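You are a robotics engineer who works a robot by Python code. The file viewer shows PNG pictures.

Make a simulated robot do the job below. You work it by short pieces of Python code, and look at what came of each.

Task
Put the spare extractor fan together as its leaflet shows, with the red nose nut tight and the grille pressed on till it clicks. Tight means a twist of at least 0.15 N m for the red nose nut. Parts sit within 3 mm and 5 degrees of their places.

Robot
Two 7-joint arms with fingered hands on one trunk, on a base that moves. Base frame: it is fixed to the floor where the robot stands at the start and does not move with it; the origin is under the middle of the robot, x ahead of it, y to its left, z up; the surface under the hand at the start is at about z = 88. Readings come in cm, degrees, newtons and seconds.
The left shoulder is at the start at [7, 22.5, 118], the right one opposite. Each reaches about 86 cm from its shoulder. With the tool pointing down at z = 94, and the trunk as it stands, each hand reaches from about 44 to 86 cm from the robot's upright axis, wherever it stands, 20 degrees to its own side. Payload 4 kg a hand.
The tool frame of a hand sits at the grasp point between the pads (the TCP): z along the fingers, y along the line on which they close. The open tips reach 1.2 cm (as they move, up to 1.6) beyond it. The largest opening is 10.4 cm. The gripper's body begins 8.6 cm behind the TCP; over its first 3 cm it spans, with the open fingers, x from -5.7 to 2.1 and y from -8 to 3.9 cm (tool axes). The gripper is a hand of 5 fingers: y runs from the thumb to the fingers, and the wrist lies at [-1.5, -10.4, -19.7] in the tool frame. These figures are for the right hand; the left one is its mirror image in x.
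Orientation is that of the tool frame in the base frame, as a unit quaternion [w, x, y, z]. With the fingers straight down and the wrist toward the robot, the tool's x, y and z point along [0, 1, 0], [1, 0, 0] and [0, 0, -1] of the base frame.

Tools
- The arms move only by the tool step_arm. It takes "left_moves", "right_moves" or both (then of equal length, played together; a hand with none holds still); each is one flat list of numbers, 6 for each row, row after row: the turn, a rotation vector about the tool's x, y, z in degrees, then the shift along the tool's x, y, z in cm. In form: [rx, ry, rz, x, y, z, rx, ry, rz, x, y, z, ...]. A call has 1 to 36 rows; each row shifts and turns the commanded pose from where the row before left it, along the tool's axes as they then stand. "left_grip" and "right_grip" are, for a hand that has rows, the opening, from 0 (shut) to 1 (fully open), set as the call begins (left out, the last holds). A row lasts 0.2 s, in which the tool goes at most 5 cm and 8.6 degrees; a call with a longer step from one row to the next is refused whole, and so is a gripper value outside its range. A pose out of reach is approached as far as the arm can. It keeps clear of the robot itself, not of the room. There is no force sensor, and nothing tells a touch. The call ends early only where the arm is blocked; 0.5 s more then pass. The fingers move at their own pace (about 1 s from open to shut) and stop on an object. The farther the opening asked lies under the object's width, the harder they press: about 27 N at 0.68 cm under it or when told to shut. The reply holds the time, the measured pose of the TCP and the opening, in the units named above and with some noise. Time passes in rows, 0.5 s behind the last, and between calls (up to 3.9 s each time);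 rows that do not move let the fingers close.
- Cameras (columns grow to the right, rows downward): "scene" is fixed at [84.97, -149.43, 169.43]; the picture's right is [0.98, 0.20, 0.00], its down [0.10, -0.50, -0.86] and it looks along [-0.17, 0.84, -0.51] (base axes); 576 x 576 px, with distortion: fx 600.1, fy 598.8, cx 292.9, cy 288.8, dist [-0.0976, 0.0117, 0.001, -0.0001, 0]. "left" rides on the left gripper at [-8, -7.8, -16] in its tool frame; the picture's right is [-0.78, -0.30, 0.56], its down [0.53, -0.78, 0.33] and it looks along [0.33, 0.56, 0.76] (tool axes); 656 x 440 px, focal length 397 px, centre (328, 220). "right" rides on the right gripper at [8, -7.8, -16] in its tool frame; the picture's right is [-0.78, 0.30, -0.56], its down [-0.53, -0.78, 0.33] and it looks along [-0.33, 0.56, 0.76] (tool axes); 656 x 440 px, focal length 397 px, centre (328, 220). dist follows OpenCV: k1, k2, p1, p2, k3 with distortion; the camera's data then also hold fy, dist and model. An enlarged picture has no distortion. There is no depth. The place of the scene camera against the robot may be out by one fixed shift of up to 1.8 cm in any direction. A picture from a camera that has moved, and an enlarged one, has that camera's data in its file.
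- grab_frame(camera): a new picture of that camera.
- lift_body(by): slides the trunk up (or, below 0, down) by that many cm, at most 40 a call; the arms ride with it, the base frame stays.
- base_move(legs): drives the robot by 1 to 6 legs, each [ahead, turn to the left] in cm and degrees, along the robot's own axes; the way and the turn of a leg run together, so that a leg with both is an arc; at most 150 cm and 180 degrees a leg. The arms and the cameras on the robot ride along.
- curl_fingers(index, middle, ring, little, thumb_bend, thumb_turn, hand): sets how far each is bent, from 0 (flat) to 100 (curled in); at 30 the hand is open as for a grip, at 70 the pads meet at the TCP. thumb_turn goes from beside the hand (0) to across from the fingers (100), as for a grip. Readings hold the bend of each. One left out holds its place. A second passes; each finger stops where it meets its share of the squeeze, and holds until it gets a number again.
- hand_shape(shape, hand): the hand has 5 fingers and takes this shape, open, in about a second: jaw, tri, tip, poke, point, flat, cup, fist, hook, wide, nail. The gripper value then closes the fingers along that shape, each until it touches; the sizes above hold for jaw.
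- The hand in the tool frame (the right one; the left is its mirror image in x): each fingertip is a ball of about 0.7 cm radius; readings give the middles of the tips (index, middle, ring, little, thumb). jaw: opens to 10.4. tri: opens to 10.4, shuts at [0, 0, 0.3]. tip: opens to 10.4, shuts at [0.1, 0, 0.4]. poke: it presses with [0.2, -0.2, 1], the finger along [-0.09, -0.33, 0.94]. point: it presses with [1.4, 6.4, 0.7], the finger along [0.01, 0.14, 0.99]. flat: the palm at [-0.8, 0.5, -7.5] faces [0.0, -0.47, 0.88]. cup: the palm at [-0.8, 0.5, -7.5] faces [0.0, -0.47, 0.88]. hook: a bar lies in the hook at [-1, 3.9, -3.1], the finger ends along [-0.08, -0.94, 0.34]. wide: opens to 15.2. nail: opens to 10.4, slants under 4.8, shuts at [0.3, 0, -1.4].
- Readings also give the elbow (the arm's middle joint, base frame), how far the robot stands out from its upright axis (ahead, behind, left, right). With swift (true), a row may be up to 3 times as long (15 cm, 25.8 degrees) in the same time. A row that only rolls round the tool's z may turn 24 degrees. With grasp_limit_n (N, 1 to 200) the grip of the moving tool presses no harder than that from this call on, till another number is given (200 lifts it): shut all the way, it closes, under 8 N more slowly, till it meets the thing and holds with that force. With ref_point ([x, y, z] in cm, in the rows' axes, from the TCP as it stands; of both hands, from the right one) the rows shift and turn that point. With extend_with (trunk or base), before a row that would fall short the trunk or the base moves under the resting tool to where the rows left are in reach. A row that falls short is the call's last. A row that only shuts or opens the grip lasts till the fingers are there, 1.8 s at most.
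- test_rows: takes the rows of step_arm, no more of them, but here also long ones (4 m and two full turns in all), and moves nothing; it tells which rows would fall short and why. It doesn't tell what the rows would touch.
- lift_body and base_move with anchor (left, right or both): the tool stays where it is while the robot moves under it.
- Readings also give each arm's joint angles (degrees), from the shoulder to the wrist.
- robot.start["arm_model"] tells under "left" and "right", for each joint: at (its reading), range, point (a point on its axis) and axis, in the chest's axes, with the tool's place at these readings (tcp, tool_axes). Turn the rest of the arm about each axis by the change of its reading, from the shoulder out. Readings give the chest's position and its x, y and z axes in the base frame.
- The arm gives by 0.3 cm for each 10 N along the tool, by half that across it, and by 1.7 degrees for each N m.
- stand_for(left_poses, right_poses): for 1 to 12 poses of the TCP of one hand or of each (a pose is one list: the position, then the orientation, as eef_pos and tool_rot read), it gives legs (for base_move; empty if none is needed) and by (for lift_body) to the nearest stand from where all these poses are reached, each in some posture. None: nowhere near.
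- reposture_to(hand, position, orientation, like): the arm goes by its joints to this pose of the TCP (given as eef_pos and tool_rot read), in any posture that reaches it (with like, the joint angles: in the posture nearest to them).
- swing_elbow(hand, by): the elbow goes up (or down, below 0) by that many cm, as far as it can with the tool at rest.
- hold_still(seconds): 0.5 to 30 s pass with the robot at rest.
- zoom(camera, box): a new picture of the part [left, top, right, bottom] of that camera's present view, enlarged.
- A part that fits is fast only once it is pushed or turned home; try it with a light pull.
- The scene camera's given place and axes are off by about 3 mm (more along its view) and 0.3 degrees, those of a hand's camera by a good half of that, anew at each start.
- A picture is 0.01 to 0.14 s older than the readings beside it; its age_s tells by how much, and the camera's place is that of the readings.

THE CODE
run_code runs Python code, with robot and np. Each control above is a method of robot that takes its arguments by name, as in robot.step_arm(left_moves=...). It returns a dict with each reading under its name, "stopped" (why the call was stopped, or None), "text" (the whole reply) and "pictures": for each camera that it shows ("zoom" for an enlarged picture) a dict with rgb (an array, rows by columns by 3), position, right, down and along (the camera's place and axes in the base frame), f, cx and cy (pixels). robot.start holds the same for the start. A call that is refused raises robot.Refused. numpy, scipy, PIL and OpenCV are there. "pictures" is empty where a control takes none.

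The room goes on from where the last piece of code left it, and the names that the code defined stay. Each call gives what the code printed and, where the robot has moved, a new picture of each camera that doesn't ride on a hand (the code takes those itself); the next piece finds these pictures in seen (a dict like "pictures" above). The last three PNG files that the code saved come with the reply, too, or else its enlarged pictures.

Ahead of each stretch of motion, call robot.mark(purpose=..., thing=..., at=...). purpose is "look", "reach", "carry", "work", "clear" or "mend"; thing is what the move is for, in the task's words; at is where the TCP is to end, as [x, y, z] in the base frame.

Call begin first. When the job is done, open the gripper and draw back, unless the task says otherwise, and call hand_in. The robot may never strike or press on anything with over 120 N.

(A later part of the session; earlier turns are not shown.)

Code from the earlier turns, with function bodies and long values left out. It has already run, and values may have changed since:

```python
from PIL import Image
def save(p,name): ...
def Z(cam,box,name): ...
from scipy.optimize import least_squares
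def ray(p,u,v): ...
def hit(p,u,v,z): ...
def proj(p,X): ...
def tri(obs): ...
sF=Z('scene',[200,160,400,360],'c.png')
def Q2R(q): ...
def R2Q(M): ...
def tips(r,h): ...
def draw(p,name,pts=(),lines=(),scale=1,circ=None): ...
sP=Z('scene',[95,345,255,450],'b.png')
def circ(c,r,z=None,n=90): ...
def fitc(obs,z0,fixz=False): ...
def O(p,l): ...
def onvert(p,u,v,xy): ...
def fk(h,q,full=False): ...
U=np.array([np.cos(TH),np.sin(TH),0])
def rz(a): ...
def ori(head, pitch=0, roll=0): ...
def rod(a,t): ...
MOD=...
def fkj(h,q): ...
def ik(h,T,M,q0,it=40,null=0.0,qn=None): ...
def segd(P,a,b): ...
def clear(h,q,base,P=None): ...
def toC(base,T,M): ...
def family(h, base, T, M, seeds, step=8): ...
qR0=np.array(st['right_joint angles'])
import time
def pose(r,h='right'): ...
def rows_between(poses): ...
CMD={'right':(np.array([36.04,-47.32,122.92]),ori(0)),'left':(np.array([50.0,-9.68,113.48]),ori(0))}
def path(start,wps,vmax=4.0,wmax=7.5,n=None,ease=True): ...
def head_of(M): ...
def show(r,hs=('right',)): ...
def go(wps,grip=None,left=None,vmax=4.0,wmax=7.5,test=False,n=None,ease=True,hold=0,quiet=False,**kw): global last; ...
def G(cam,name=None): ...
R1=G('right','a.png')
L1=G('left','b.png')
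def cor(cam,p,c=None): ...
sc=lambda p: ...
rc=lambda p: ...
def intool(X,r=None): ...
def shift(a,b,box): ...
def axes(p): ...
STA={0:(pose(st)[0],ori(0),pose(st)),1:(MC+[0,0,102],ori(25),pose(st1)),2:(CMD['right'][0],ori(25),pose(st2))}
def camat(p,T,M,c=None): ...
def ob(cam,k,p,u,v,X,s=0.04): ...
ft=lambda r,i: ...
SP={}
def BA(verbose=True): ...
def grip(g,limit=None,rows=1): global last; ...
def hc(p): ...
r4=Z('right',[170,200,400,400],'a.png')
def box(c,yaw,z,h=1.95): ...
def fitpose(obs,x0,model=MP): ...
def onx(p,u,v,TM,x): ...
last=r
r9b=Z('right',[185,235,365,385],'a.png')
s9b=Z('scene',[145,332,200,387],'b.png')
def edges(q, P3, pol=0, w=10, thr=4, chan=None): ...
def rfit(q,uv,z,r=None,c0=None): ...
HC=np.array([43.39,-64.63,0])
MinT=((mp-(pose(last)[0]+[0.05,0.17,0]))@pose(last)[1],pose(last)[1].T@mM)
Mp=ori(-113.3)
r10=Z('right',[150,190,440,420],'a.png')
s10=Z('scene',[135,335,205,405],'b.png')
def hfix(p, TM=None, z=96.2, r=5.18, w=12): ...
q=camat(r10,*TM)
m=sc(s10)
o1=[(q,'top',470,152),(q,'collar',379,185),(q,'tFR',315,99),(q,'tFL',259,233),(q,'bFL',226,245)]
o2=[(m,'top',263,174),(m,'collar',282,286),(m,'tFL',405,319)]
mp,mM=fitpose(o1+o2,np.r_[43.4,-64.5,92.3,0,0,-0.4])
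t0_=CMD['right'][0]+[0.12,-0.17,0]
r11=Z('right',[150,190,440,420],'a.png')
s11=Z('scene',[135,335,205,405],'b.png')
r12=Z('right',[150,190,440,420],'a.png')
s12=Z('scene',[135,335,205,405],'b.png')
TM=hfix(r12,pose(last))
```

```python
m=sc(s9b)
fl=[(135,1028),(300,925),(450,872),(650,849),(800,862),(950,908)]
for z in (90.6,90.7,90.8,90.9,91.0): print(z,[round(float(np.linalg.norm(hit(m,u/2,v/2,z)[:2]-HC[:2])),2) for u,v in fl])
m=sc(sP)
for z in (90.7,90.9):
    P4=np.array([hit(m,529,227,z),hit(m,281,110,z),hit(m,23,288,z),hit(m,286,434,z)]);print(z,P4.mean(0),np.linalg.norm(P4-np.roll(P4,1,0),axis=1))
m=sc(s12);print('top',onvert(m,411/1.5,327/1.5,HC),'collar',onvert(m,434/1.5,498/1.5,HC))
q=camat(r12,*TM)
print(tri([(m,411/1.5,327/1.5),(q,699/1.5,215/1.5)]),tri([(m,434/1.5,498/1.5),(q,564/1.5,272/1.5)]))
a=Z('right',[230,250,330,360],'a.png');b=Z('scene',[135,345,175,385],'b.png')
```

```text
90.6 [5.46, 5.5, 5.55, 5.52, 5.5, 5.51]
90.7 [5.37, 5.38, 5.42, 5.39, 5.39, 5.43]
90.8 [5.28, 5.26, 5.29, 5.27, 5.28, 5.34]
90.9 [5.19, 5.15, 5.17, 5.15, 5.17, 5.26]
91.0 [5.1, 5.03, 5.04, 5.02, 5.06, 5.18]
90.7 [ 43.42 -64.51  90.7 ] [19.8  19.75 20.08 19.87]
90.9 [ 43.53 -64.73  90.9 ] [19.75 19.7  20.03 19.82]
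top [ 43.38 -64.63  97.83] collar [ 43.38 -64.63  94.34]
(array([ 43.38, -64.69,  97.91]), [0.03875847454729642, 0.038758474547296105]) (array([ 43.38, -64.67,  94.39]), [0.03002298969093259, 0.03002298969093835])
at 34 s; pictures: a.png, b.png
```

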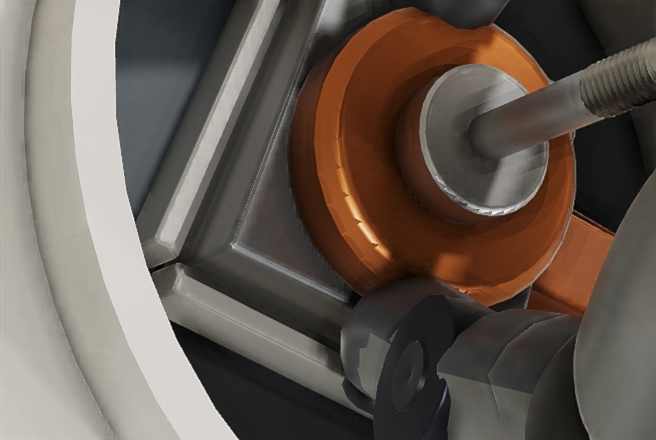

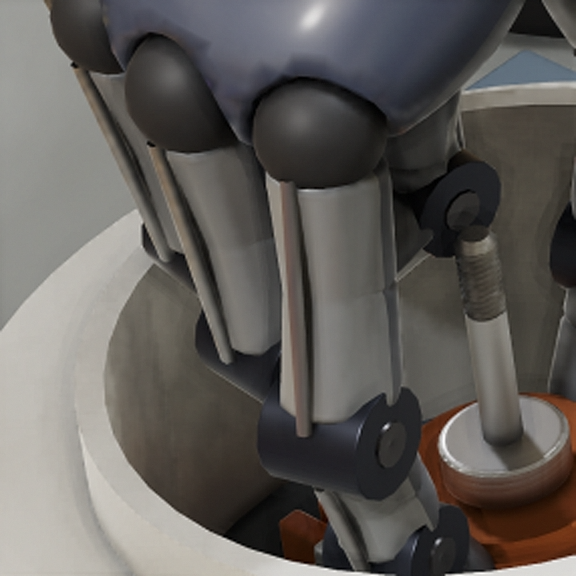

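```python
r=go([(np.r_[t0_[:2],94.25],Mp)],n=4,ease=False,grip=0.0,grasp_limit_n=7)
s13=Z('scene',[135,335,205,405],'b.png');r13=Z('right',[150,190,440,420],'a.png')
draw(sc(s13),'b.png',[HC+[0,0,97.85],HC+[0,0,94.35]],[circ(HC,5.18,96.2)],scale=1.5)
```

```text
t 35.5 stopped None
right [ 43.21 -64.57  94.65] head -113.07 zaxis [0.001, -0.004, -1.0] dev [-0.07  0.1   0.4 ] [-0.25 -0.07  0.23] open 2.58
  q [50.6, 76.6, -48.4, 83.3, 46.9, -107.1, 110.6] elbow [14.93, -54.31, 113.6]
  tips [[-0.04, 1.75, 0.3], [-0.91, -0.36, -5.87], [-2.47, -0.44, -6.55], [-3.66, -0.57, -7.12], [0.31, -1.69, 0.21]] bend [61.0, 100.0, 100.0, 100.0, 61.0, 99.0]
at 35 s; pictures: scene, a.png, b.png
```

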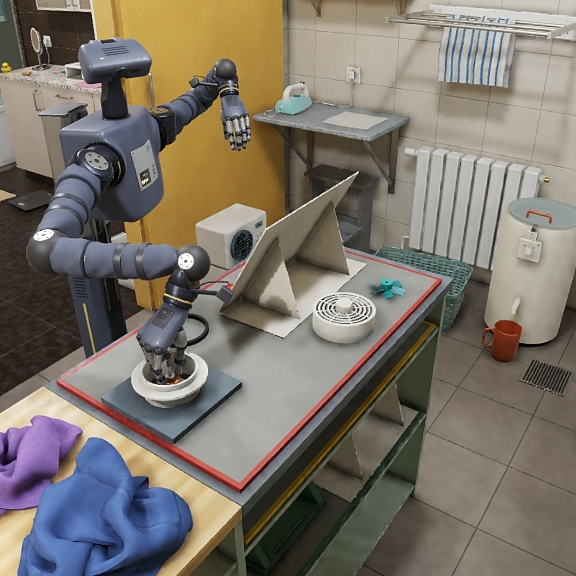

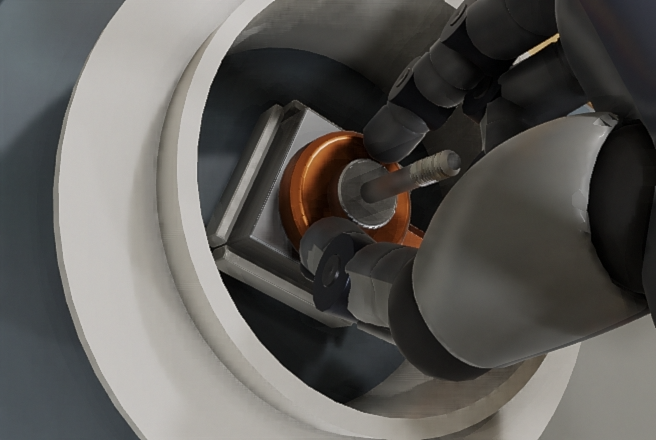

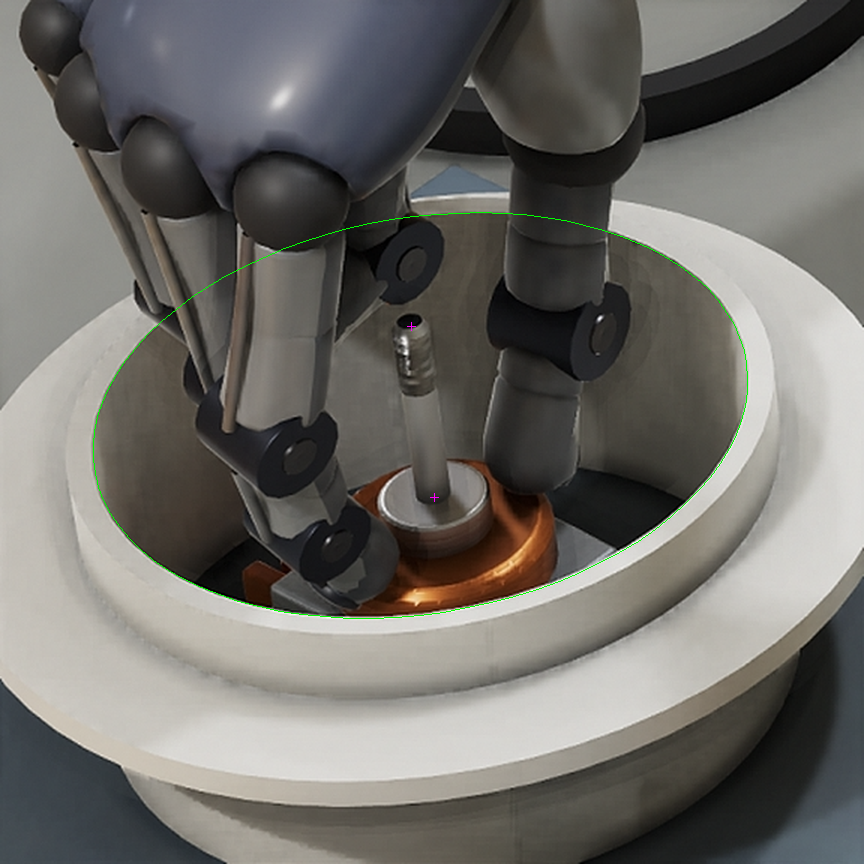

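```python
ZT=89.17
sI=Z('scene',[365,265,415,315],'a.png');m=sc(sI)
Image.open('a.png').resize((1152,1152),Image.LANCZOS).save('a.png')
q=camat(r4,*(np.array([27.95,-60.35,99.0]),ori(65.5)))
sG=Z('scene',[305,280,385,360],'b.png')
print('grille bottom',fitc(O(sc(sG),[(54,335),(100,402),(200,446),(290,454),(400,434),(470,385),(496,335)]),ZT,True))
```

```text
grille bottom (array([ 73.63, -32.6 ,   7.28,  89.17]), np.float64(0.14163030292713596))
at 35 s; pictures: a.png, b.png
```

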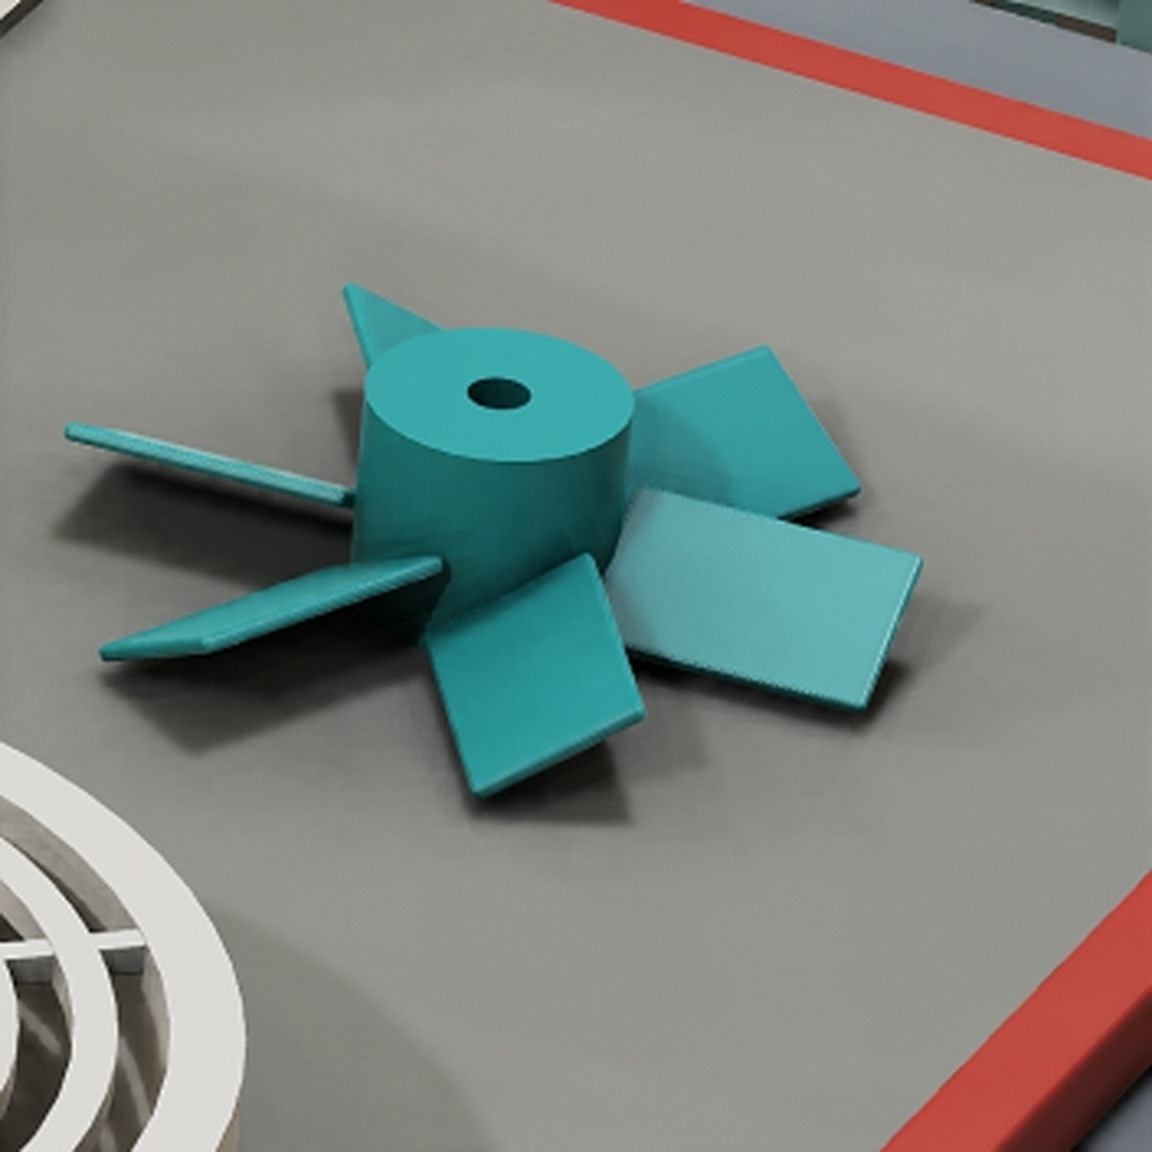

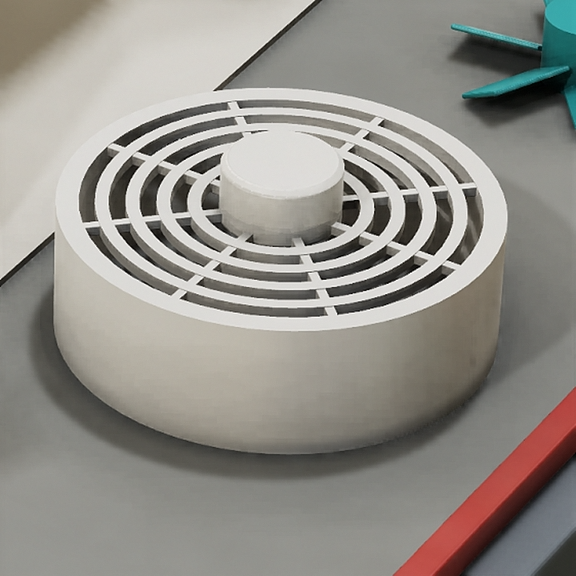

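```python
hi={0:(920,557),1:(766,347),2:(347,286),3:(67,428),4:(208,645),5:(644,711)}
lo={0:(864,705),1:(860,488),4:(102,652),5:(478,792)}
def f(x):
    cx,cy,Hh,a0,R_,w,zh=x;r=[]
    r.append(proj(m,[cx,cy,ZT+Hh])[0]-[499/2,393/2])
    for D,s,z in ((hi,1,ZT+zh),(lo,-1,ZT+0.2)):
        for k,(u,v) in D.items():
            r.append(proj(m,np.array([cx,cy,z])+rz(a0+60*k)@np.array([R_,s*w,0]))[0]-[u/2,v/2])
    return np.concatenate(r)
s=least_squares(f,[82.5,-15,2.5,-15,4.6,0.8,1.5]);print(s.x,np.abs(s.fun).max())
IC=np.array([s.x[0],s.x[1],0]);IH=s.x[2];ia0=s.x[3]
print('hub r',np.linalg.norm(hit(m,365/2,390/2,ZT+IH)-hit(m,634/2,400/2,ZT+IH))/2,'hole r',np.linalg.norm(hit(m,467/2,392/2,ZT+IH)-hit(m,531/2,394/2,ZT+IH))/2)
print('high edge azimuth at r=2.3',[(round(ia0+60*k+np.degrees(np.arcsin(s.x[5]/2.3)))) for k in range(6)])
```

```text
[ 82.62 -14.43   2.5  -16.34   4.79   0.88   1.19] 1.2838202079529424
hub r 1.5053577321781524 hole r 0.35852498855079395
high edge azimuth at r=2.3 [6, 66, 126, 186, 246, 306]
at 35 s; pictures: none, as the robot has not moved
```

```python
def sim(q0,start,wps,base,W=None,null=0,qn=None):
    q=np.array(q0,float);out=[]
    for T,M in path(start,wps,2,4,ease=False)[1:]:
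        Tc,Mc=toC(base,T,M);q,e=ik('right',Tc,Mc,q,20,null,qn);out.append((q.copy(),e))
    return out
b0=(0,-0.08,0,117.72)
segs=[(qR0,(np.array([36.04,-47.32,122.9]),ori(0)),[([27.5,-59.4,102],ori(25))],[83.3,122.8,-80.6,99.4,122.8,-69.1,-52.7]),
([83.3,122.8,-80.6,99.4,122.8,-69.1,-52.7],(np.array([27.5,-59.4,102]),ori(25)),[([27.5,-59.5,94.5],ori(25))],[85.1,122.1,-94.2,99.4,122.6,-58.8,-59.0]),
([85.1,122.1,-94.2,99.4,122.6,-58.8,-59.0],(np.array([27.5,-59.5,94.5]),ori(25)),[([27.95,-60.35,99],ori(65.5))],[86.5,108.8,-86.4,81.3,128.1,-92.1,-92.2]),
([74.8,126.4,-91.8,113.0,101.6,-37.0,-14.1],(np.array([28.6,-58.8,94.5]),ori(-5)),[([29.6,-59.2,100],ori(-20)),([37.4,-62.4,102],ori(-66)),([43.4,-64.56,100.5],ori(-112.9))],[58.9,76.2,-47.0,83.1,45.0,-115.1,104.7])]
for q0,s0,w,qa in segs:
    o=sim(q0,s0,w,b0);print(o[-1][0].round(1),qa,(fkj('right',o[-1][0])[2][3]).round(1),fkj('right',np.array(qa))[2][3].round(1))
```

```text
[ 83.9 122.8 -80.9  99.6 122.4 -69.  -52.3] [83.3, 122.8, -80.6, 99.4, 122.8, -69.1, -52.7] [ -9.1 -51.3   2.1] [ -9.1 -51.3   2.2]
[ 85.5 122.1 -94.5  99.5 122.5 -58.7 -59. ] [85.1, 122.1, -94.2, 99.4, 122.6, -58.8, -59.0] [ -8.8 -51.5   1.1] [ -8.8 -51.5   1.2]
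[ 88.1 108.6 -87.2  81.2 127.5 -92.5 -91.6] [86.5, 108.8, -86.4, 81.3, 128.1, -92.1, -92.2] [ -1.6 -54.4   0.4] [ -1.7 -54.4   0.7]
[  61.5   76.8  -50.2   83.4   46.  -114.   105. ] [58.9, 76.2, -47.0, 83.1, 45.0, -115.1, 104.7] [ 15.5 -54.2  -3.2] [ 15.6 -54.2  -3.6]
at 35 s; pictures: none, as the robot has not moved
```

```python
q=camat(R1,*SP[1])
print('table edge u',[round(float(hit(q,u,v,z)@U),1) for (u,v) in [(12,0),(77,439)] for z in (88,)],'mat',round(float(hit(q,135,439,89.17)@U),1))
print('L1 edge',[[round(float(hit(L1,u,v,z)@U),1) for z in (88,86,84)] for u,v in [(331,285),(478,0)]])
LA=np.array([43.41,-34.01,89.4]);LB=np.array([57.19,-39.35,115.87]);LD=np.array([15.05,39.3,0])
LP=[LA+(LB-LA)*s+LD*t for s in np.linspace(0,1,20) for t in np.linspace(0,1,28)]
for g in (hit(sc(sF),286,457,89.4),hit(sc(sF),429,331,89.4)):
    t=(g-LA)@LD/(LD@LD);top=LA+(LB-LA)*0.8+LD*t;LP+=[g+(top-g)*s for s in np.linspace(0,1,15)]
LP=np.array(LP)
def arc(b,s,th):
    t=np.radians(th);d=np.array([s*np.sin(t)/t,s*(1-np.cos(t))/t,0]) if th else np.array([s,0,0.]);p=rz(b[2])@d
    return (b[0]+p[0],b[1]+p[1],b[2]+th,b[3])
def ride(b1,b2,T,M):
    Tc,Mc=toC(b1,T,M);Rb=rz(b2[2]);return Rb@Tc+np.array([b2[0],b2[1],b2[3]]),Rb@Mc
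def evalp(o,base):
    cs=[clear('right',q,base)[0] for q,e in o];k=min(((min(c.values()),min(c,key=c.get),i) for i,c in enumerate(cs)))
    rg=MOD['right'][3];mg=min(min((q-rg[:,0]).min(),(rg[:,1]-q).min()) for q,e in o)
    return 'clr %.1f %s@%d/%d err %.2f lim %.0f q %s elb %s'%(k[0],k[1],k[2],len(o),max(e for q,e in o),mg,o[-1][0].round(),clear('right',o[-1][0],base)[1].round())
qn=np.array(last['right_joint angles'])
for th,s_ in ((35,12.3),(45,13),(55,14)):
  for lift in (12,20,26):
    for hd in (50,85):
      w1=[(HC+[0,0,101],ori(-110)),(HC+[2,3,108],ori(-40))]
      o1=sim(qn,CMD['right'],w1,b0);b1=arc(b0,s_,th);b1=b1[:3]+(b0[3]+lift,)
      s1=ride(b0,b1,*w1[-1])
      o2=sim(o1[-1][0],s1,[(IC+[0,0,122],ori(hd)),(IC+[0,0,91.65],ori(hd))],b1)
      print(th,lift,hd,s1[0].round(),evalp(o2,b1))
```

```text
table edge u [39.3, 38.6] mat 41.4
L1 edge [[37.6, 39.0, 40.5], [36.1, 37.5, 38.9]]
35 12 50 [ 84. -21. 120.] clr -0.7 fore@28/29 err 0.02 lim 38 q [ 40.  83. -67.  79. 116. -29. -39.] elb [ 52. -35. 126.]
35 12 85 [ 84. -21. 120.] clr -2.2 fore@37/38 err 0.02 lim 16 q [ 36.  72. -50.  58. 122. -63. -84.] elb [ 54. -32. 121.]
35 20 50 [ 84. -21. 128.] clr 0.7 fore@28/29 err 0.02 lim 38 q [ 35.  75. -69.  68. 126. -24. -54.] elb [ 54. -33. 129.]
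35 20 85 [ 84. -21. 128.] clr 0.4 fore@37/38 err 0.02 lim 31 q [ 37.  63. -57.  44. 128. -60. -95.] elb [ 56. -28. 125.]
35 26 50 [ 84. -21. 134.] clr 0.9 fore@28/29 err 0.00 lim 30 q [ 30.  65. -65.  56. 134. -25. -66.] elb [ 54. -30. 131.]
35 26 85 [ 84. -21. 134.] clr 1.2 fore@37/38 err 0.02 lim 18 q [  41.   50.  -59.   20.  131.  -65. -108.] elb [ 57. -22. 127.]
45 12 50 [ 87.  -7. 120.] clr 0.7 fore@26/27 err 0.02 lim 24 q [  75.   99. -113.   81.  140.  -24.  -59.] elb [ 54. -32. 130.]
45 12 85 [ 87.  -7. 120.] clr 2.6 fore@35/36 err 0.02 lim 8 q [  57.   89.  -96.   61.  156.  -54. -101.] elb [ 57. -28. 128.]
45 20 50 [ 87.  -7. 128.] clr 2.3 cam@23/27 err 7.06 lim 1 q [ 41.  87. -95.  70. 163. -20. -95.] elb [ 57. -28. 135.]
45 20 85 [ 87.  -7. 128.] clr 3.9 fore@35/36 err 0.92 lim 1 q [  34.   78.  -80.   48.  163.  -54. -111.] elb [ 59. -25. 131.]
45 26 50 [ 87.  -7. 134.] clr 2.0 fore@26/27 err 6.13 lim 1 q [ -1.  74. -44.  59. 160. -23. -86.] elb [ 56. -28. 134.]
45 26 85 [ 87.  -7. 134.] clr 3.2 fore@35/36 err 0.78 lim 1 q [  29.   65.  -74.   29.  163.  -60. -116.] elb [ 59. -21. 130.]
55 12 50 [ 88.   8. 120.] clr -2.3 fore@26/27 err 0.02 lim 20 q [ 103.  121. -127.   80.  120.  -36.  -55.] elb [ 50. -30. 125.]
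55 12 85 [ 88.   8. 120.] clr 1.2 fore@32/33 err 0.02 lim 12 q [ 102.  107. -135.   60.  148.  -60. -102.] elb [ 56. -26. 127.]
55 20 50 [ 88.   8. 128.] clr -0.8 fore@27/28 err 1.26 lim 1 q [ 123.  120. -146.   69.  123.  -34.  -65.] elb [ 51. -28. 128.]
55 20 85 [ 88.   8. 128.] clr 6.9 cam@29/33 err 18.66 lim 1 q [ 114.  103. -146.   55.  163.  -56. -115.] elb [ 58. -24. 134.]
55 26 50 [ 88.   8. 134.] clr -3.3 fore@28/29 err 2.29 lim 1 q [ 148.  133. -146.   57.   99.  -46.  -67.] elb [ 49. -24. 124.]
55 26 85 [ 88.   8. 134.] clr -1.0 fore@32/33 err 20.65 lim 1 q [ 169.  127. -146.   27.   89.  -77. -110.] elb [ 55. -18. 125.]
at 35 s; pictures: none, as the robot has not moved
```

```python
def score(o,base):
    c=min(min(clear('right',q,base)[0].values()) for q,e in o[-8::2]+o[-1:])
    rg=MOD['right'][3];mg=min(min((q-rg[:,0]).min(),(rg[:,1]-q).min()) for q,e in o)
    return c,mg,max(e for q,e in o)
rng=np.random.default_rng(0);res=[];t0=time.time()
while time.time()-t0<50:
    th=rng.uniform(36,58);lift=rng.uniform(10,26);hd=rng.uniform(80,100);roll=rng.uniform(-18,18);h1=rng.uniform(-50,45)
    pre=HC+[rng.uniform(-6,10),rng.uniform(-8,10),rng.uniform(106,116)]
    bb=arc(b0,1,th);s_=9.0/(np.r_[bb[:2],0]@U-np.r_[b0[:2],0]@U)
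    w1=[(HC+[0,0,101],ori(-110)),(pre,ori(h1))]
    o1=sim(qn,CMD['right'],w1,b0);b1=arc(b0,s_,th)[:3]+(b0[3]+lift,)
    s1=ride(b0,b1,*w1[-1])
    if s1[0][2]<122: continue
    o2=sim(o1[-1][0],s1,[(IC+[0,0,116],ori(hd,0,roll)),(IC+[0,0,91.65],ori(hd,0,roll))],b1)
    c,mg,e=score(o1+o2,b1)
    if e<0.1 and mg>6: res.append((c,mg,th,s_,lift,hd,roll,h1,pre,o2[-1][0]))
res.sort(key=lambda x:-x[0]);print(len(res))
for x in res[:12]: print(np.round(x[:8],1),x[8].round(),x[9].round())
```

```text
0
at 35 s; pictures: none, as the robot has not moved
```

```python
res=[];t0=time.time();cnt=0
while time.time()-t0<55:
    th=rng.uniform(36,58);lift=rng.uniform(10,26);hd=rng.uniform(80,100);roll=rng.uniform(-18,18);h1=rng.uniform(-50,45)
    pre=HC+[rng.uniform(-6,10),rng.uniform(-8,10),rng.uniform(106,116)]
    if pre[2]+lift<123: continue
    bb=arc(b0,1,th);s_=9.0/(np.r_[bb[:2],0]@U-np.r_[b0[:2],0]@U)
    w1=[(HC+[0,0,99],ori(-108)),(pre,ori(h1))]
    o1=sim(qn,CMD['right'],w1,b0);b1=arc(b0,s_,th)[:3]+(b0[3]+lift,)
    s1=ride(b0,b1,*w1[-1]);cnt+=1
    o2=sim(o1[-1][0],s1,[(IC+[0,0,116],ori(hd,0,roll)),(IC+[0,0,91.65],ori(hd,0,roll))],b1)
    c,mg,e=score(o1[12:]+o2,b1)
    if e<0.1 and mg>5: res.append((c,mg,th,s_,lift,hd,roll,h1,pre,o2[-1][0]))
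res.sort(key=lambda x:-x[0]);print(cnt,len(res))
for x in res[:14]: print(np.round(x[:8],1),x[8].round(),x[9].round())
```

```text
253 68
[  3.2   5.9  39.7  12.5  23.3  86.6  -0.8 -47.4] [ 40. -58. 113.] [  43.   65.  -85.   37.  158.  -57. -111.]
[ 2.9 10.2 43.2 12.9 24.9 97.2 -4.   7. ] [ 53. -60. 108.] [  33.   63.  -72.   28.  154.  -65. -124.]
[ 2.9  8.  45.8 13.3 12.4 99.9 -4.  -2.5] [ 51. -60. 111.] [  48.   87.  -88.   57.  156.  -62. -116.]
[  2.9   7.8  44.6  13.1  18.5  93.1   5.3 -27.1] [ 45. -67. 116.] [  43.   72.  -84.   35.  156.  -70. -111.]
[  2.9  11.8  39.6  12.5  22.7  83.5  -1.4 -37.7] [ 50. -61. 106.] [  38.   68.  -76.   43.  152.  -53. -106.]
[  2.8  14.   42.4  12.8  17.8  99.4  -2.1 -14.6] [ 46. -60. 112.] [  42.   74.  -78.   44.  150.  -65. -115.]
[  2.7  10.3  38.1  12.3  22.2  82.6  -6.6 -20.9] [ 43. -57. 108.] [  40.   71.  -80.   52.  154.  -43. -108.]
[  2.7  11.5  43.9  13.   14.4  94.6   2.1 -47.7] [ 43. -72. 109.] [  48.   80.  -86.   49.  153.  -66. -108.]
[ 2.4 15.5 40.  12.5 20.  88.5 -7.1  9.8] [ 52. -64. 108.] [  32.   75.  -68.   54.  148.  -48. -109.]
[ 2.4 11.3 43.  12.9 13.1 80.4 -0.8 20.7] [ 50. -67. 114.] [ 37.  87. -75.  64. 153. -49. -96.]
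[  2.2   7.8  50.9  14.   13.5  93.3 -10.4 -12.3] [ 43. -68. 114.] [  95.  102. -135.   67.  156.  -50. -118.]
[  2.2  12.9  42.3  12.8  22.3  99.8   1.2 -49.8] [ 47. -59. 108.] [  42.   60.  -80.   20.  151.  -75. -121.]
[  2.2  15.9  40.4  12.6  15.6  83.3   2.7 -14.2] [ 38. -69. 111.] [ 46.  77. -79.  52. 148. -57. -96.]
[  2.1   5.4  48.   13.6  12.4  92.1 -12.2   4.3] [ 43. -59. 111.] [  82.   99. -122.   71.  159.  -45. -117.]
at 35 s; pictures: none, as the robot has not moved
```

```python
th,s_,lift,hd,h1=42,12.8,20,90,-25
pre=np.array([47,-60,108.])
w1=[(HC+[0,0,99],ori(-108)),(pre,ori(h1))]
o1=sim(qn,CMD['right'],w1,b0);b1=arc(b0,s_,th)[:3]+(b0[3]+lift,);s1=ride(b0,b1,*w1[-1]);print(b1,s1[0],evalp(o1,b0))
print('sweep',[round(min(clear('right',o1[-1][0],arc(b0,s_*f,th*f)[:3]+(b1[3],))[0].values()),1) for f in (0.01,.25,.5,.75,1)])
o2=sim(o1[-1][0],s1,[(IC+[0,0,116],ori(hd)),(IC+[0,0,91.65],ori(hd))],b1);print(evalp(o2,b1))
w3=[(IC+[0,0,110],ori(hd)),(IC+[-1,-2,123],ori(hd-10))]
o3=sim(o2[-1][0],(IC+[0,0,91.65],ori(hd)),w3,b1);print(evalp(o3,b1))
NC=np.array([42.95,-22.85,0]);GC=np.array([73.63,-32.6,0])
def rng_(q,T,h0,base):
    out=[]
    for sg in (1,-1):
        o=sim(q,(T,ori(h0)),[(T,ori(h0+sg*90)),(T,ori(h0+sg*180)),(T,ori(h0+sg*260))],base);rg=MOD['right'][3]
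        k=next((i for i,(qq,e) in enumerate(o) if e>0.1 or min((qq-rg[:,0]).min(),(rg[:,1]-qq).min())<3),len(o));out.append(round(h0+sg*260*k/len(o)))
    return out
for th2 in (0,10,20):
  for dz in (0,-10,-18):
    b2=b1[:2]+(th2,b1[3]+dz);s2_=ride(b1,b2,*w3[-1])
    o4=sim(o3[-1][0],s2_,[(HC+[0,0,104],ori(20)),(HC+[0,0,97],ori(20))],b2)
    o5=sim(o4[-1][0],(HC+[0,0,97],ori(20)),[(HC+[0,0,104],ori(20)),(NC+[0,0,104],ori(40)),(NC+[0,0,90.5],ori(40))],b2)
    o6=sim(o4[-1][0],(HC+[0,0,97],ori(20)),[(HC+[0,0,106],ori(20)),(GC+[0,-12,106],ori(70)),(GC+[0,0,104],ori(80)),(GC+[0,0,95.5],ori(80))],b2)
    print(th2,dz,s2_[0].round(),evalp(o4,b2),rng_(o4[-1][0],HC+[0,0,98.5],20,b2));print('   nut',evalp(o5,b2));print('   gri',evalp(o6,b2))
```

```text
(np.float64(11.684071523776677), np.float64(4.405094840759314), 42, 137.72) [ 86.71  -8.68 128.  ] clr 13.8 fore@0/24 err 0.00 lim 5 q [ 59.  94. -44.  94.  77. -72.  27.] elb [  7. -56. 119.]
sweep [np.float64(23.6), np.float64(13.8), np.float64(13.4), np.float64(15.8), np.float64(16.3)]
clr 3.3 fore@30/31 err 0.01 lim 8 q [  42.   72.  -83.   43.  156.  -59. -111.] elb [ 59. -25. 129.]
clr 4.7 fore@0/16 err 0.00 lim 10 q [ 66. 101. -63.  75. 127. -77. -65.] elb [ 51. -34. 140.]
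0 0 [ 50. -58. 123.] clr 16.2 fing@0/15 err 3.89 lim 1 q [  96.   93. -145.   58.  163.  -45. -101.] elb [ 18. -51. 136.] [20, -48]
   nut clr -1.8 fing@31/32 err 0.02 lim 4 q [  58.   78. -119.  121.   -7.  -20.   68.] elb [ 26. -50. 132.]
   gri clr -0.6 fore@27/33 err 146.83 lim 1 q [  65.   26.  -50.    7.   95.  -82. -110.] elb [ 47. -31. 126.]
0 -10 [ 50. -58. 113.] clr 16.5 fing@0/10 err 0.00 lim 15 q [ 67. 103. -98.  69. 149. -51. -82.] elb [ 13. -51. 130.] [100, -60]
   nut clr -1.8 fing@31/32 err 4.35 lim 1 q [ 29.  92. -75. 136.  33. -25.  32.] elb [ 20. -51. 127.]
   gri clr -2.7 fore@32/33 err 0.44 lim 1 q [ 69.  43. -68.  41. 112. -81. -89.] elb [ 43. -39. 119.]
0 -18 [ 50. -58. 105.] clr 17.6 fing@0/9 err 0.02 lim 27 q [ 67. 108. -84.  73. 137. -60. -70.] elb [ 11. -50. 123.] [80, -56]
   nut clr -2.9 fing@30/32 err 4.77 lim 1 q [ 37. 101. -68. 143.  57. -29.  19.] elb [ 17. -51. 124.]
   gri clr 4.2 fore@22/33 err 112.32 lim 1 q [ 169.  -22.  -62.    3.   78.  -81. -171.] elb [ 23.  -4. 149.]
10 0 [ 60. -50. 123.] clr 9.9 fing@0/18 err 0.02 lim 1 q [  99.  109. -142.   57.  163.  -49. -101.] elb [ 19. -49. 135.] [20, 20]
   nut clr -1.8 fing@31/32 err 0.24 lim 1 q [-10.  87. -57. 124. 150.  20. -91.] elb [ 29. -49. 134.]
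   gri clr 2.4 fore@32/33 err 0.02 lim 4 q [  71.   53. -109.   39.  152.  -65. -107.] elb [ 47. -38. 130.]
10 -10 [ 60. -50. 113.] clr 8.6 fing@0/16 err 0.02 lim 18 q [  82.  117. -111.   67.  146.  -55.  -84.] elb [ 15. -49. 129.] [108, -48]
   nut clr -1.8 fing@31/32 err 8.29 lim 1 q [-33. 115. -39. 139. 131.  30. -56.] elb [ 36. -45. 138.]
   gri clr -0.9 fore@32/33 err 0.02 lim 19 q [ 67.  63. -77.  55. 124. -74. -88.] elb [ 43. -42. 122.]
10 -18 [ 60. -50. 105.] clr 9.6 fing@0/15 err 0.01 lim 24 q [ 76. 121. -94.  71. 140. -63. -75.] elb [ 13. -48. 123.] [80, -72]
   nut clr -3.3 fing@29/32 err 8.62 lim 1 q [ 47. 118. -89. 143.  51. -18.  21.] elb [ 18. -48. 129.]
   gri clr -1.8 fore@31/33 err 0.02 lim 11 q [ 60.  62. -47.  60. 106. -88. -77.] elb [ 42. -42. 112.]
20 0 [ 69. -41. 123.] clr 8.2 fing@3/24 err 0.00 lim 14 q [ 107.  125. -133.   50.  144.  -59.  -97.] elb [ 20. -46. 131.] [44, -40]
   nut clr -1.8 fing@31/32 err 0.81 lim 1 q [  38.   94. -119.  124.  122.   30.  -59.] elb [ 36. -46. 137.]
   gri clr 4.0 fore@32/33 err 0.16 lim 1 q [  74.   68. -121.   49.  163.  -60. -113.] elb [ 48. -38. 133.]
20 -10 [ 69. -41. 113.] clr 6.7 fing@2/22 err 0.02 lim 15 q [  90.  130. -113.   62.  140.  -62.  -86.] elb [ 17. -46. 127.] [80, -52]
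   nut clr -1.8 fing@31/32 err 8.86 lim 1 q [  37.  114. -109.  139.  133.   19.  -71.] elb [ 30. -46. 137.]
   gri clr 0.5 fore@32/33 err 0.02 lim 15 q [ 68.  80. -87.  62. 135. -68. -92.] elb [ 44. -42. 125.]
20 -18 [ 69. -41. 105.] clr 6.3 cam@0/21 err 0.02 lim 13 q [ 82. 132. -99.  66. 139. -68. -79.] elb [ 15. -46. 122.] [76, -68]
   nut clr -3.4 fing@29/32 err 5.62 lim 1 q [  91.  146. -118.  143.   79.  -41.  -22.] elb [  8. -42. 118.]
   gri clr -1.3 fore@32/33 err 0.02 lim 12 q [ 47.  82. -47.  67. 121. -81. -81.] elb [ 42. -43. 116.]
at 35 s; pictures: none, as the robot has not moved
```

```python
T=CMD['right'][0]
w1=[(np.r_[T[:2],97],ori(-113)),(np.r_[T[:2],100.5],ori(-104)),(pre,ori(h1))]
go(w1,test=True)
robot.mark(purpose='clear',thing='motor',at=list(pre))
r=go(w1,grip=0.42,wmax=8.3,grasp_limit_n=6)
r14=G('right','a.png');s14=Z('scene',[135,340,205,410],'b.png')
draw(sc(s14),'b.png',[HC+[0,0,97.85],HC+[0,0,94.35]],[circ(HC,5.18,96.2),box(HC,-22.9,92.83)],scale=1.5)
```

```text
14 every row is in reach
right fingertips at the last pose, as now bent (base frame): [[48.6, -60.7, 107.7], [46.3, -60.7, 113.9], [45.5, -62.1, 114.6], [44.8, -63.1, 115.1], [45.6, -58.9, 107.8]]
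t 39.2 stopped None
right [ 46.85 -60.   107.93] head -25.16 zaxis [-0.001, -0.003, -1.0] dev [-0.15  0.   -0.07] [-0.16  0.04 -0.16] open 4.33
  q [56.0, 94.5, -41.3, 94.1, 77.2, -71.2, 26.8] elbow [6.88, -55.37, 119.69]
  tips [[0.04, 2.93, 0.46], [-0.85, -0.29, -4.68], [-2.47, -0.72, -5.47], [-3.73, -0.81, -6.21], [-0.07, -3.04, 0.33]] bend [53.0, 93.0, 95.0, 96.0, 53.0, 100.0]
at 39 s; pictures: scene, a.png, b.png
```

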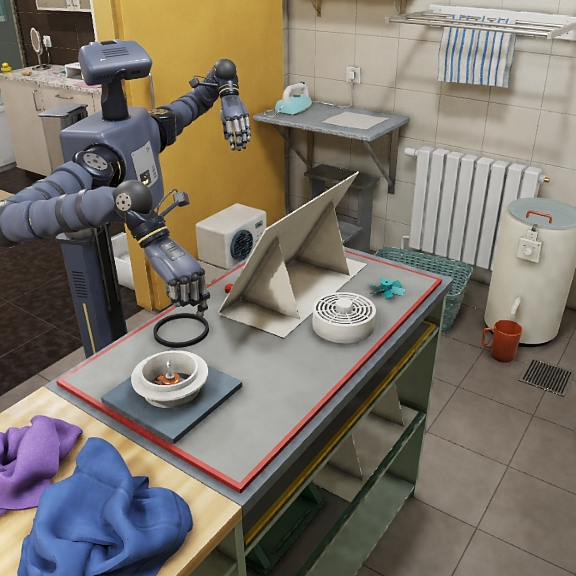

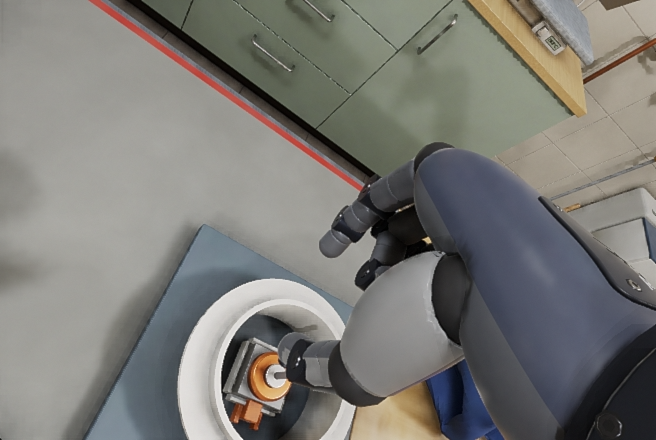

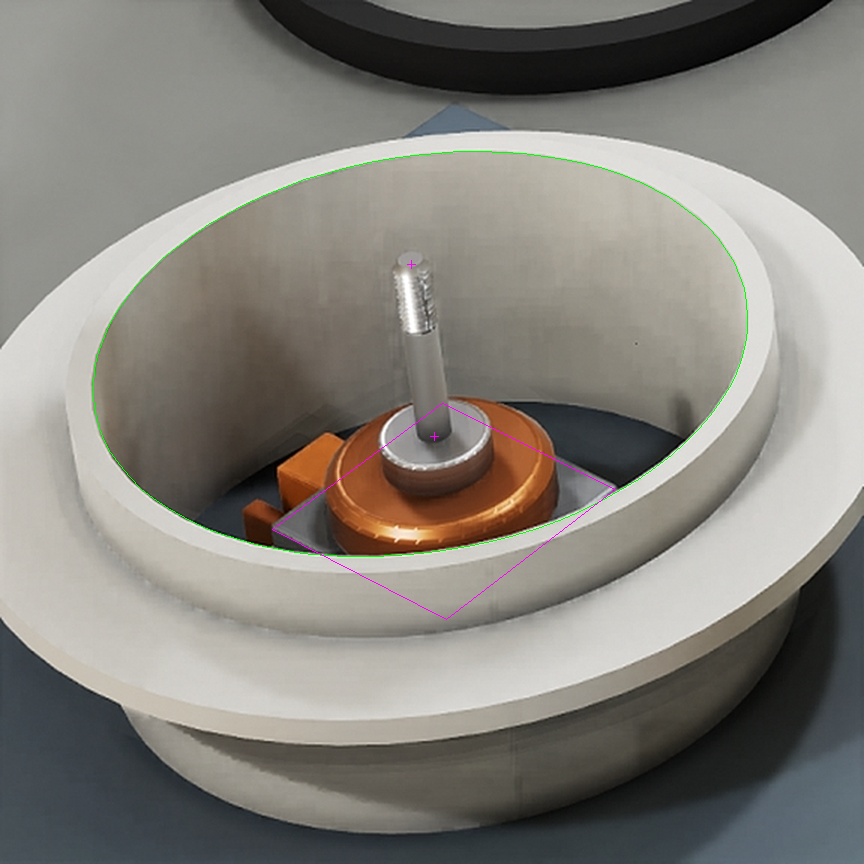

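```python
im=Image.fromarray(np.asarray(r9b['rgb']).astype(np.uint8)).crop((520,70,630,150)).resize((880,640),Image.BICUBIC)
from PIL import ImageOps
ImageOps.autocontrast(im).save('c.png')
STA[14]=(*CMD['right'],pose(last));r14b=Z('right',[215,320,325,435],'a.png')
BASE=b0
def basenow(r):
    c=r['chest position'];A=np.array(r['chest axes']);return (c[0],c[1],float(np.degrees(np.arctan2(A[0,1],A[0,0]))),c[2])
def rebase(r):
    global BASE,last
    nb=basenow(r)
    for h in CMD: CMD[h]=ride(BASE,nb,*CMD[h])
    BASE=nb;last=r;print('base',np.round(nb,2),r['robot x, y, heading']);show(r)
print(basenow(last));BASE=basenow(last)
robot.mark(purpose='reach',thing='impeller',at=[82.6,-14.4,91.7])
r=robot.lift_body(by=20);rebase(r)
r=robot.base_move(legs=[[12.8,42]]);rebase(r);print(r['text'])
r15=G('right','b.png')
```

```text
(-0.05, -0.02, 0.0, 117.95)
base [ -0.05   0.1    0.   137.97] [0.05, 0.13, 0.3]
t 42.5 stopped None
right [ 46.8  -59.97 127.9 ] head -25.16 zaxis [-0.001, -0.003, -1.0] dev [-0.2  -0.09 -0.12] [-0.16  0.04 -0.16] open 4.33
  q [62.5, 94.1, -47.4, 94.3, 76.6, -71.7, 26.8] elbow [7.19, -55.53, 139.61]
  tips [[0.04, 2.93, 0.46], [-0.85, -0.29, -4.68], [-2.47, -0.72, -5.47], [-3.73, -0.81, -6.21], [-0.07, -3.04, 0.33]] bend [53.0, 93.0, 95.0, 96.0, 53.0, 100.0]
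base [ 11.58   4.4   41.81 137.92] [11.64, 4.59, 42.2]
t 45.4 stopped None
right [ 86.5   -9.14 127.91] head 16.67 zaxis [0.0, -0.003, -1.0] dev [-0.13 -0.19 -0.06] [-0.16 -0.02 -0.13] open 4.33
  q [62.5, 94.0, -47.2, 94.1, 76.6, -71.9, 26.7] elbow [53.79, -32.27, 139.52]
  tips [[0.04, 2.93, 0.46], [-0.85, -0.29, -4.68], [-2.47, -0.72, -5.47], [-3.73, -0.81, -6.21], [-0.07, -3.04, 0.33]] bend [53.0, 93.0, 95.0, 96.0, 53.0, 100.0]
time: 45.4
left_eef_pos: [17.93, 42.13, 134.08]
left_tool_rot: [0.0, 0.81, 0.587, -0.002]
left_opening: 10.34
left_shape: jaw
left_bend: [30.0, 30.0, 30.0, 30.0, 30.0, 97.0]
left_fingertips: [[-0.69, 5.85, 0.35], [1.14, 5.87, 0.37], [2.85, 5.96, -0.01], [4.29, 5.71, -1.91], [-0.01, -5.92, 0.22]]
left_joint angles: [95.9, 88.9, -55.9, 137.0, 124.5, -79.1, -4.0]
left_elbow: [-18.5, 51.97, 139.25]
right_eef_pos: [86.5, -9.14, 127.91]
right_tool_rot: [0.001, 0.597, 0.802, -0.001]
right_opening: 4.33
right_shape: tip
right_bend: [53.0, 93.0, 95.0, 96.0, 53.0, 100.0]
right_fingertips: [[0.04, 2.93, 0.46], [-0.85, -0.29, -4.68], [-2.47, -0.72, -5.47], [-3.73, -0.81, -6.21], [-0.07, -3.04, 0.33]]
right_joint angles: [62.5, 94.0, -47.2, 94.1, 76.6, -71.9, 26.7]
right_elbow: [53.79, -32.27, 139.52]
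trunk travel left (down, up): [-87.4, 6.6]
robot x, y, heading: [11.64, 4.59, 42.2]
stands out: [52.0, 27.0, 62.3, 66.6]
chest position: [11.58, 4.4, 137.92]
chest axes: [[0.7454, 0.6666, 0.0002], [-0.6666, 0.7454, 0.0], [-0.0002, -0.0001, 1.0]]
at 45 s; pictures: scene, c.png, a.png, b.png
```

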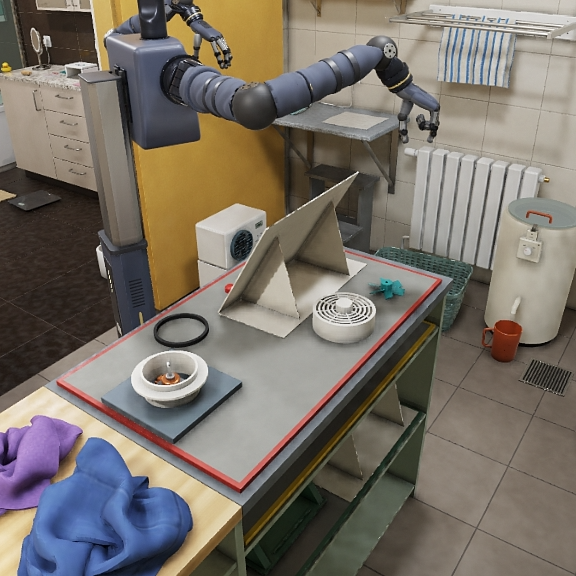

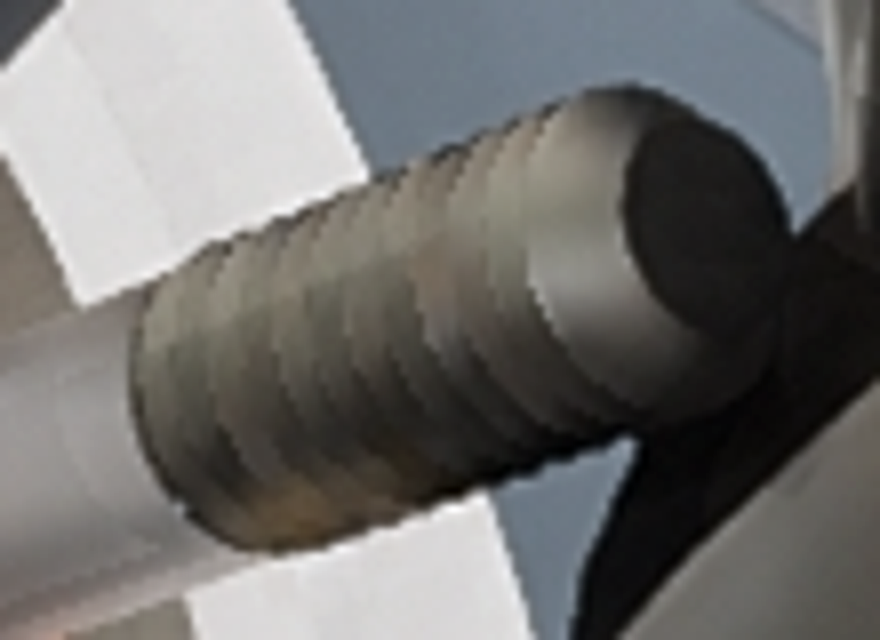

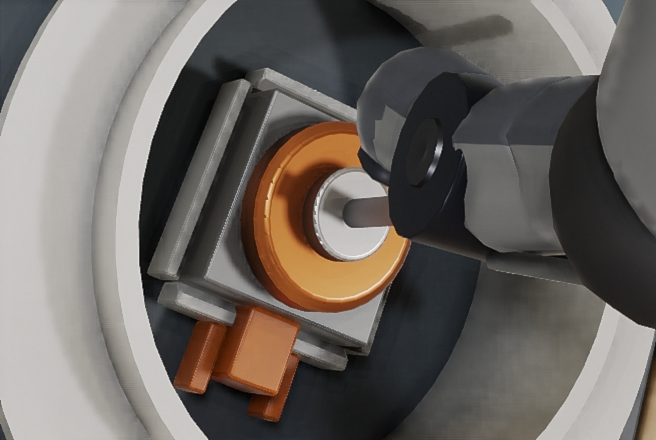

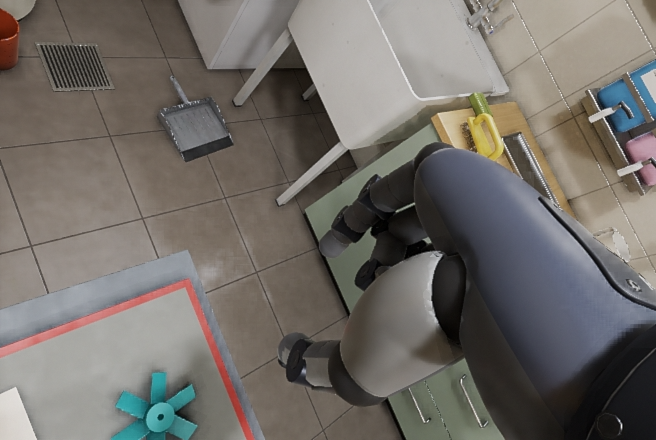

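```python
CMD['right']=(np.array([86.55,-9.1,127.95]),ori(16.75))
r15b=Z('right',[100,360,220,440],'a.png')
q=hc(r15b);print('imp by hand cam',hit(hc(r15),161,417,ZT+2.5))
w=[(IC+[0,0,116],ori(hd)),(IC+[0,0,100],ori(hd))]
o=sim(last['right_joint angles'],CMD['right'],w,BASE);print(evalp(o,BASE))
o2=sim(o[-1][0],w[-1],[(IC+[0,0,91.65],ori(hd))],BASE);print(evalp(o2,BASE))
go(w+[(IC+[0,0,91.65],ori(hd))],test=True)
r=go(w,grip=0.44,wmax=8.0)
print(clear('right',np.array(r['right_joint angles']),basenow(r)))
o2=sim(r['right_joint angles'],w[-1],[(IC+[0,0,91.65],ori(hd))],basenow(r));print(evalp(o2,basenow(r)))
r16=Z('right',[120,210,400,430],'a.png');s16=Z('scene',[250,110,450,310],'b.png');STA[16]=(*CMD['right'],pose(last))
draw(hc(r16),'a.png',[IC+[0,0,ZT+2.5]],[circ(IC,1.5,ZT+2.5)],scale=1.5)
```

```text
imp by hand cam [ 82.28 -14.83  91.67]
clr 7.7 cam@26/27 err 0.00 lim 17 q [  51.   83.  -83.   58.  147.  -60. -100.] elb [ 57. -29. 134.]
clr 3.3 fore@4/5 err 0.00 lim 8 q [  43.   72.  -84.   42.  156.  -60. -111.] elb [ 59. -25. 129.]
18 every row is in reach
right fingertips at the last pose, as now bent (base frame): [[82.7, -11.6, 91.3], [83.6, -14.7, 96.4], [85.2, -15.1, 97.3], [86.4, -15.2, 98.0], [82.7, -17.5, 91.5]]
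t 48.9 stopped None
right [ 82.55 -14.29  99.87] head 89.89 zaxis [0.002, -0.004, -1.0] dev [-0.07  0.14 -0.13] [-0.23 -0.11 -0.11] open 4.55
  q [48.0, 83.2, -79.7, 58.3, 146.2, -59.6, -99.0] elbow [56.86, -29.16, 134.01]
  tips [[-0.03, 3.0, 0.37], [-0.85, -0.29, -4.68], [-2.47, -0.72, -5.47], [-3.73, -0.81, -6.21], [0.06, -3.13, 0.34]] bend [52.0, 93.0, 95.0, 96.0, 52.0, 100.0]
({'up': np.float64(12.85474138791951), 'fore': np.float64(8.60769443784391), 'hand': np.float64(13.034334319175343), 'cam': np.float64(7.552242562120757), 'fing': np.float64(10.762197983708159)}, array([ 56.91, -28.89, 134.29]))
clr 3.1 fore@4/5 err 0.00 lim 10 q [  41.   72.  -81.   42.  154.  -60. -110.] elb [ 58. -25. 129.]
at 49 s; pictures: scene, b.png, a.png
```

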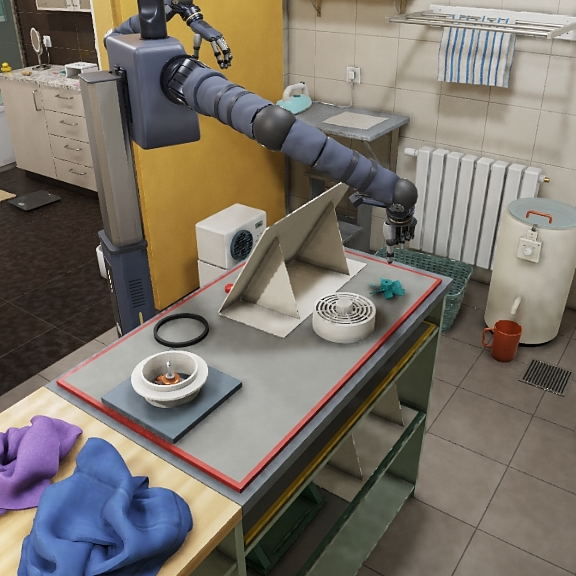

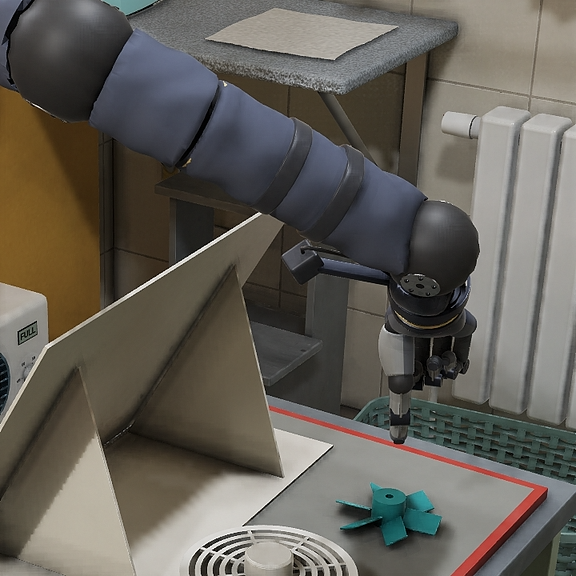

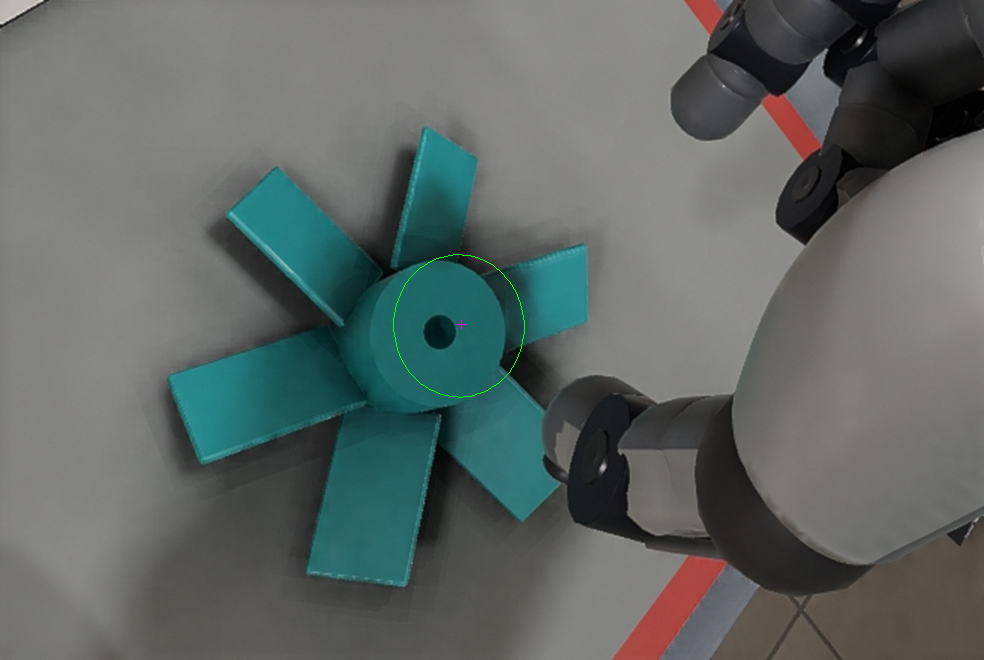

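```python
for nm,TM in (('cmd',CMD['right']),('meas',pose(last))):
    q=camat(r16,*TM)
    print(nm,tri([(q,440/1.5,332/1.5),(sc(sI),499/2,393/2)]),hit(q,440/1.5,332/1.5,ZT+2.5))
    e=edges(q,circ(hit(q,440/1.5,332/1.5,ZT+2.5),1.5,ZT+2.5,60),0,5,thr=1.5);print(rfit(q,e,ZT+2.5))
print(tri([(camat(r15,np.array([86.55,-9.1,127.95]),ori(16.75)),161,417),(sc(sI),499/2,393/2)]))
s16b=Z('scene',[360,215,430,305],'b.png')
draw(sc(s16b),'b.png',CMD['right'][0]+np.array(last['right_fingertips'])[[0,4]]@CMD['right'][1].T,circ=0.8,scale=1.6)
```

```text
cmd (array([ 82.44, -14.75,  91.76]), [0.19121824813007274, 0.19121824813006866]) [ 82.27 -14.78  91.67]
(array([ 82.25, -14.78,   1.52]), np.float64(0.9074074074074074), 54)
meas (array([ 82.4 , -14.64,  91.68]), [0.2280419037151675, 0.22804190371515162]) [ 82.17 -14.72  91.67]
(array([ 82.15, -14.71,   1.51]), np.float64(0.9074074074074074), 54)
(array([ 82.44, -14.78,  91.85]), [0.17574682819474394, 0.1757468281947182])
at 49 s; pictures: b.png
```

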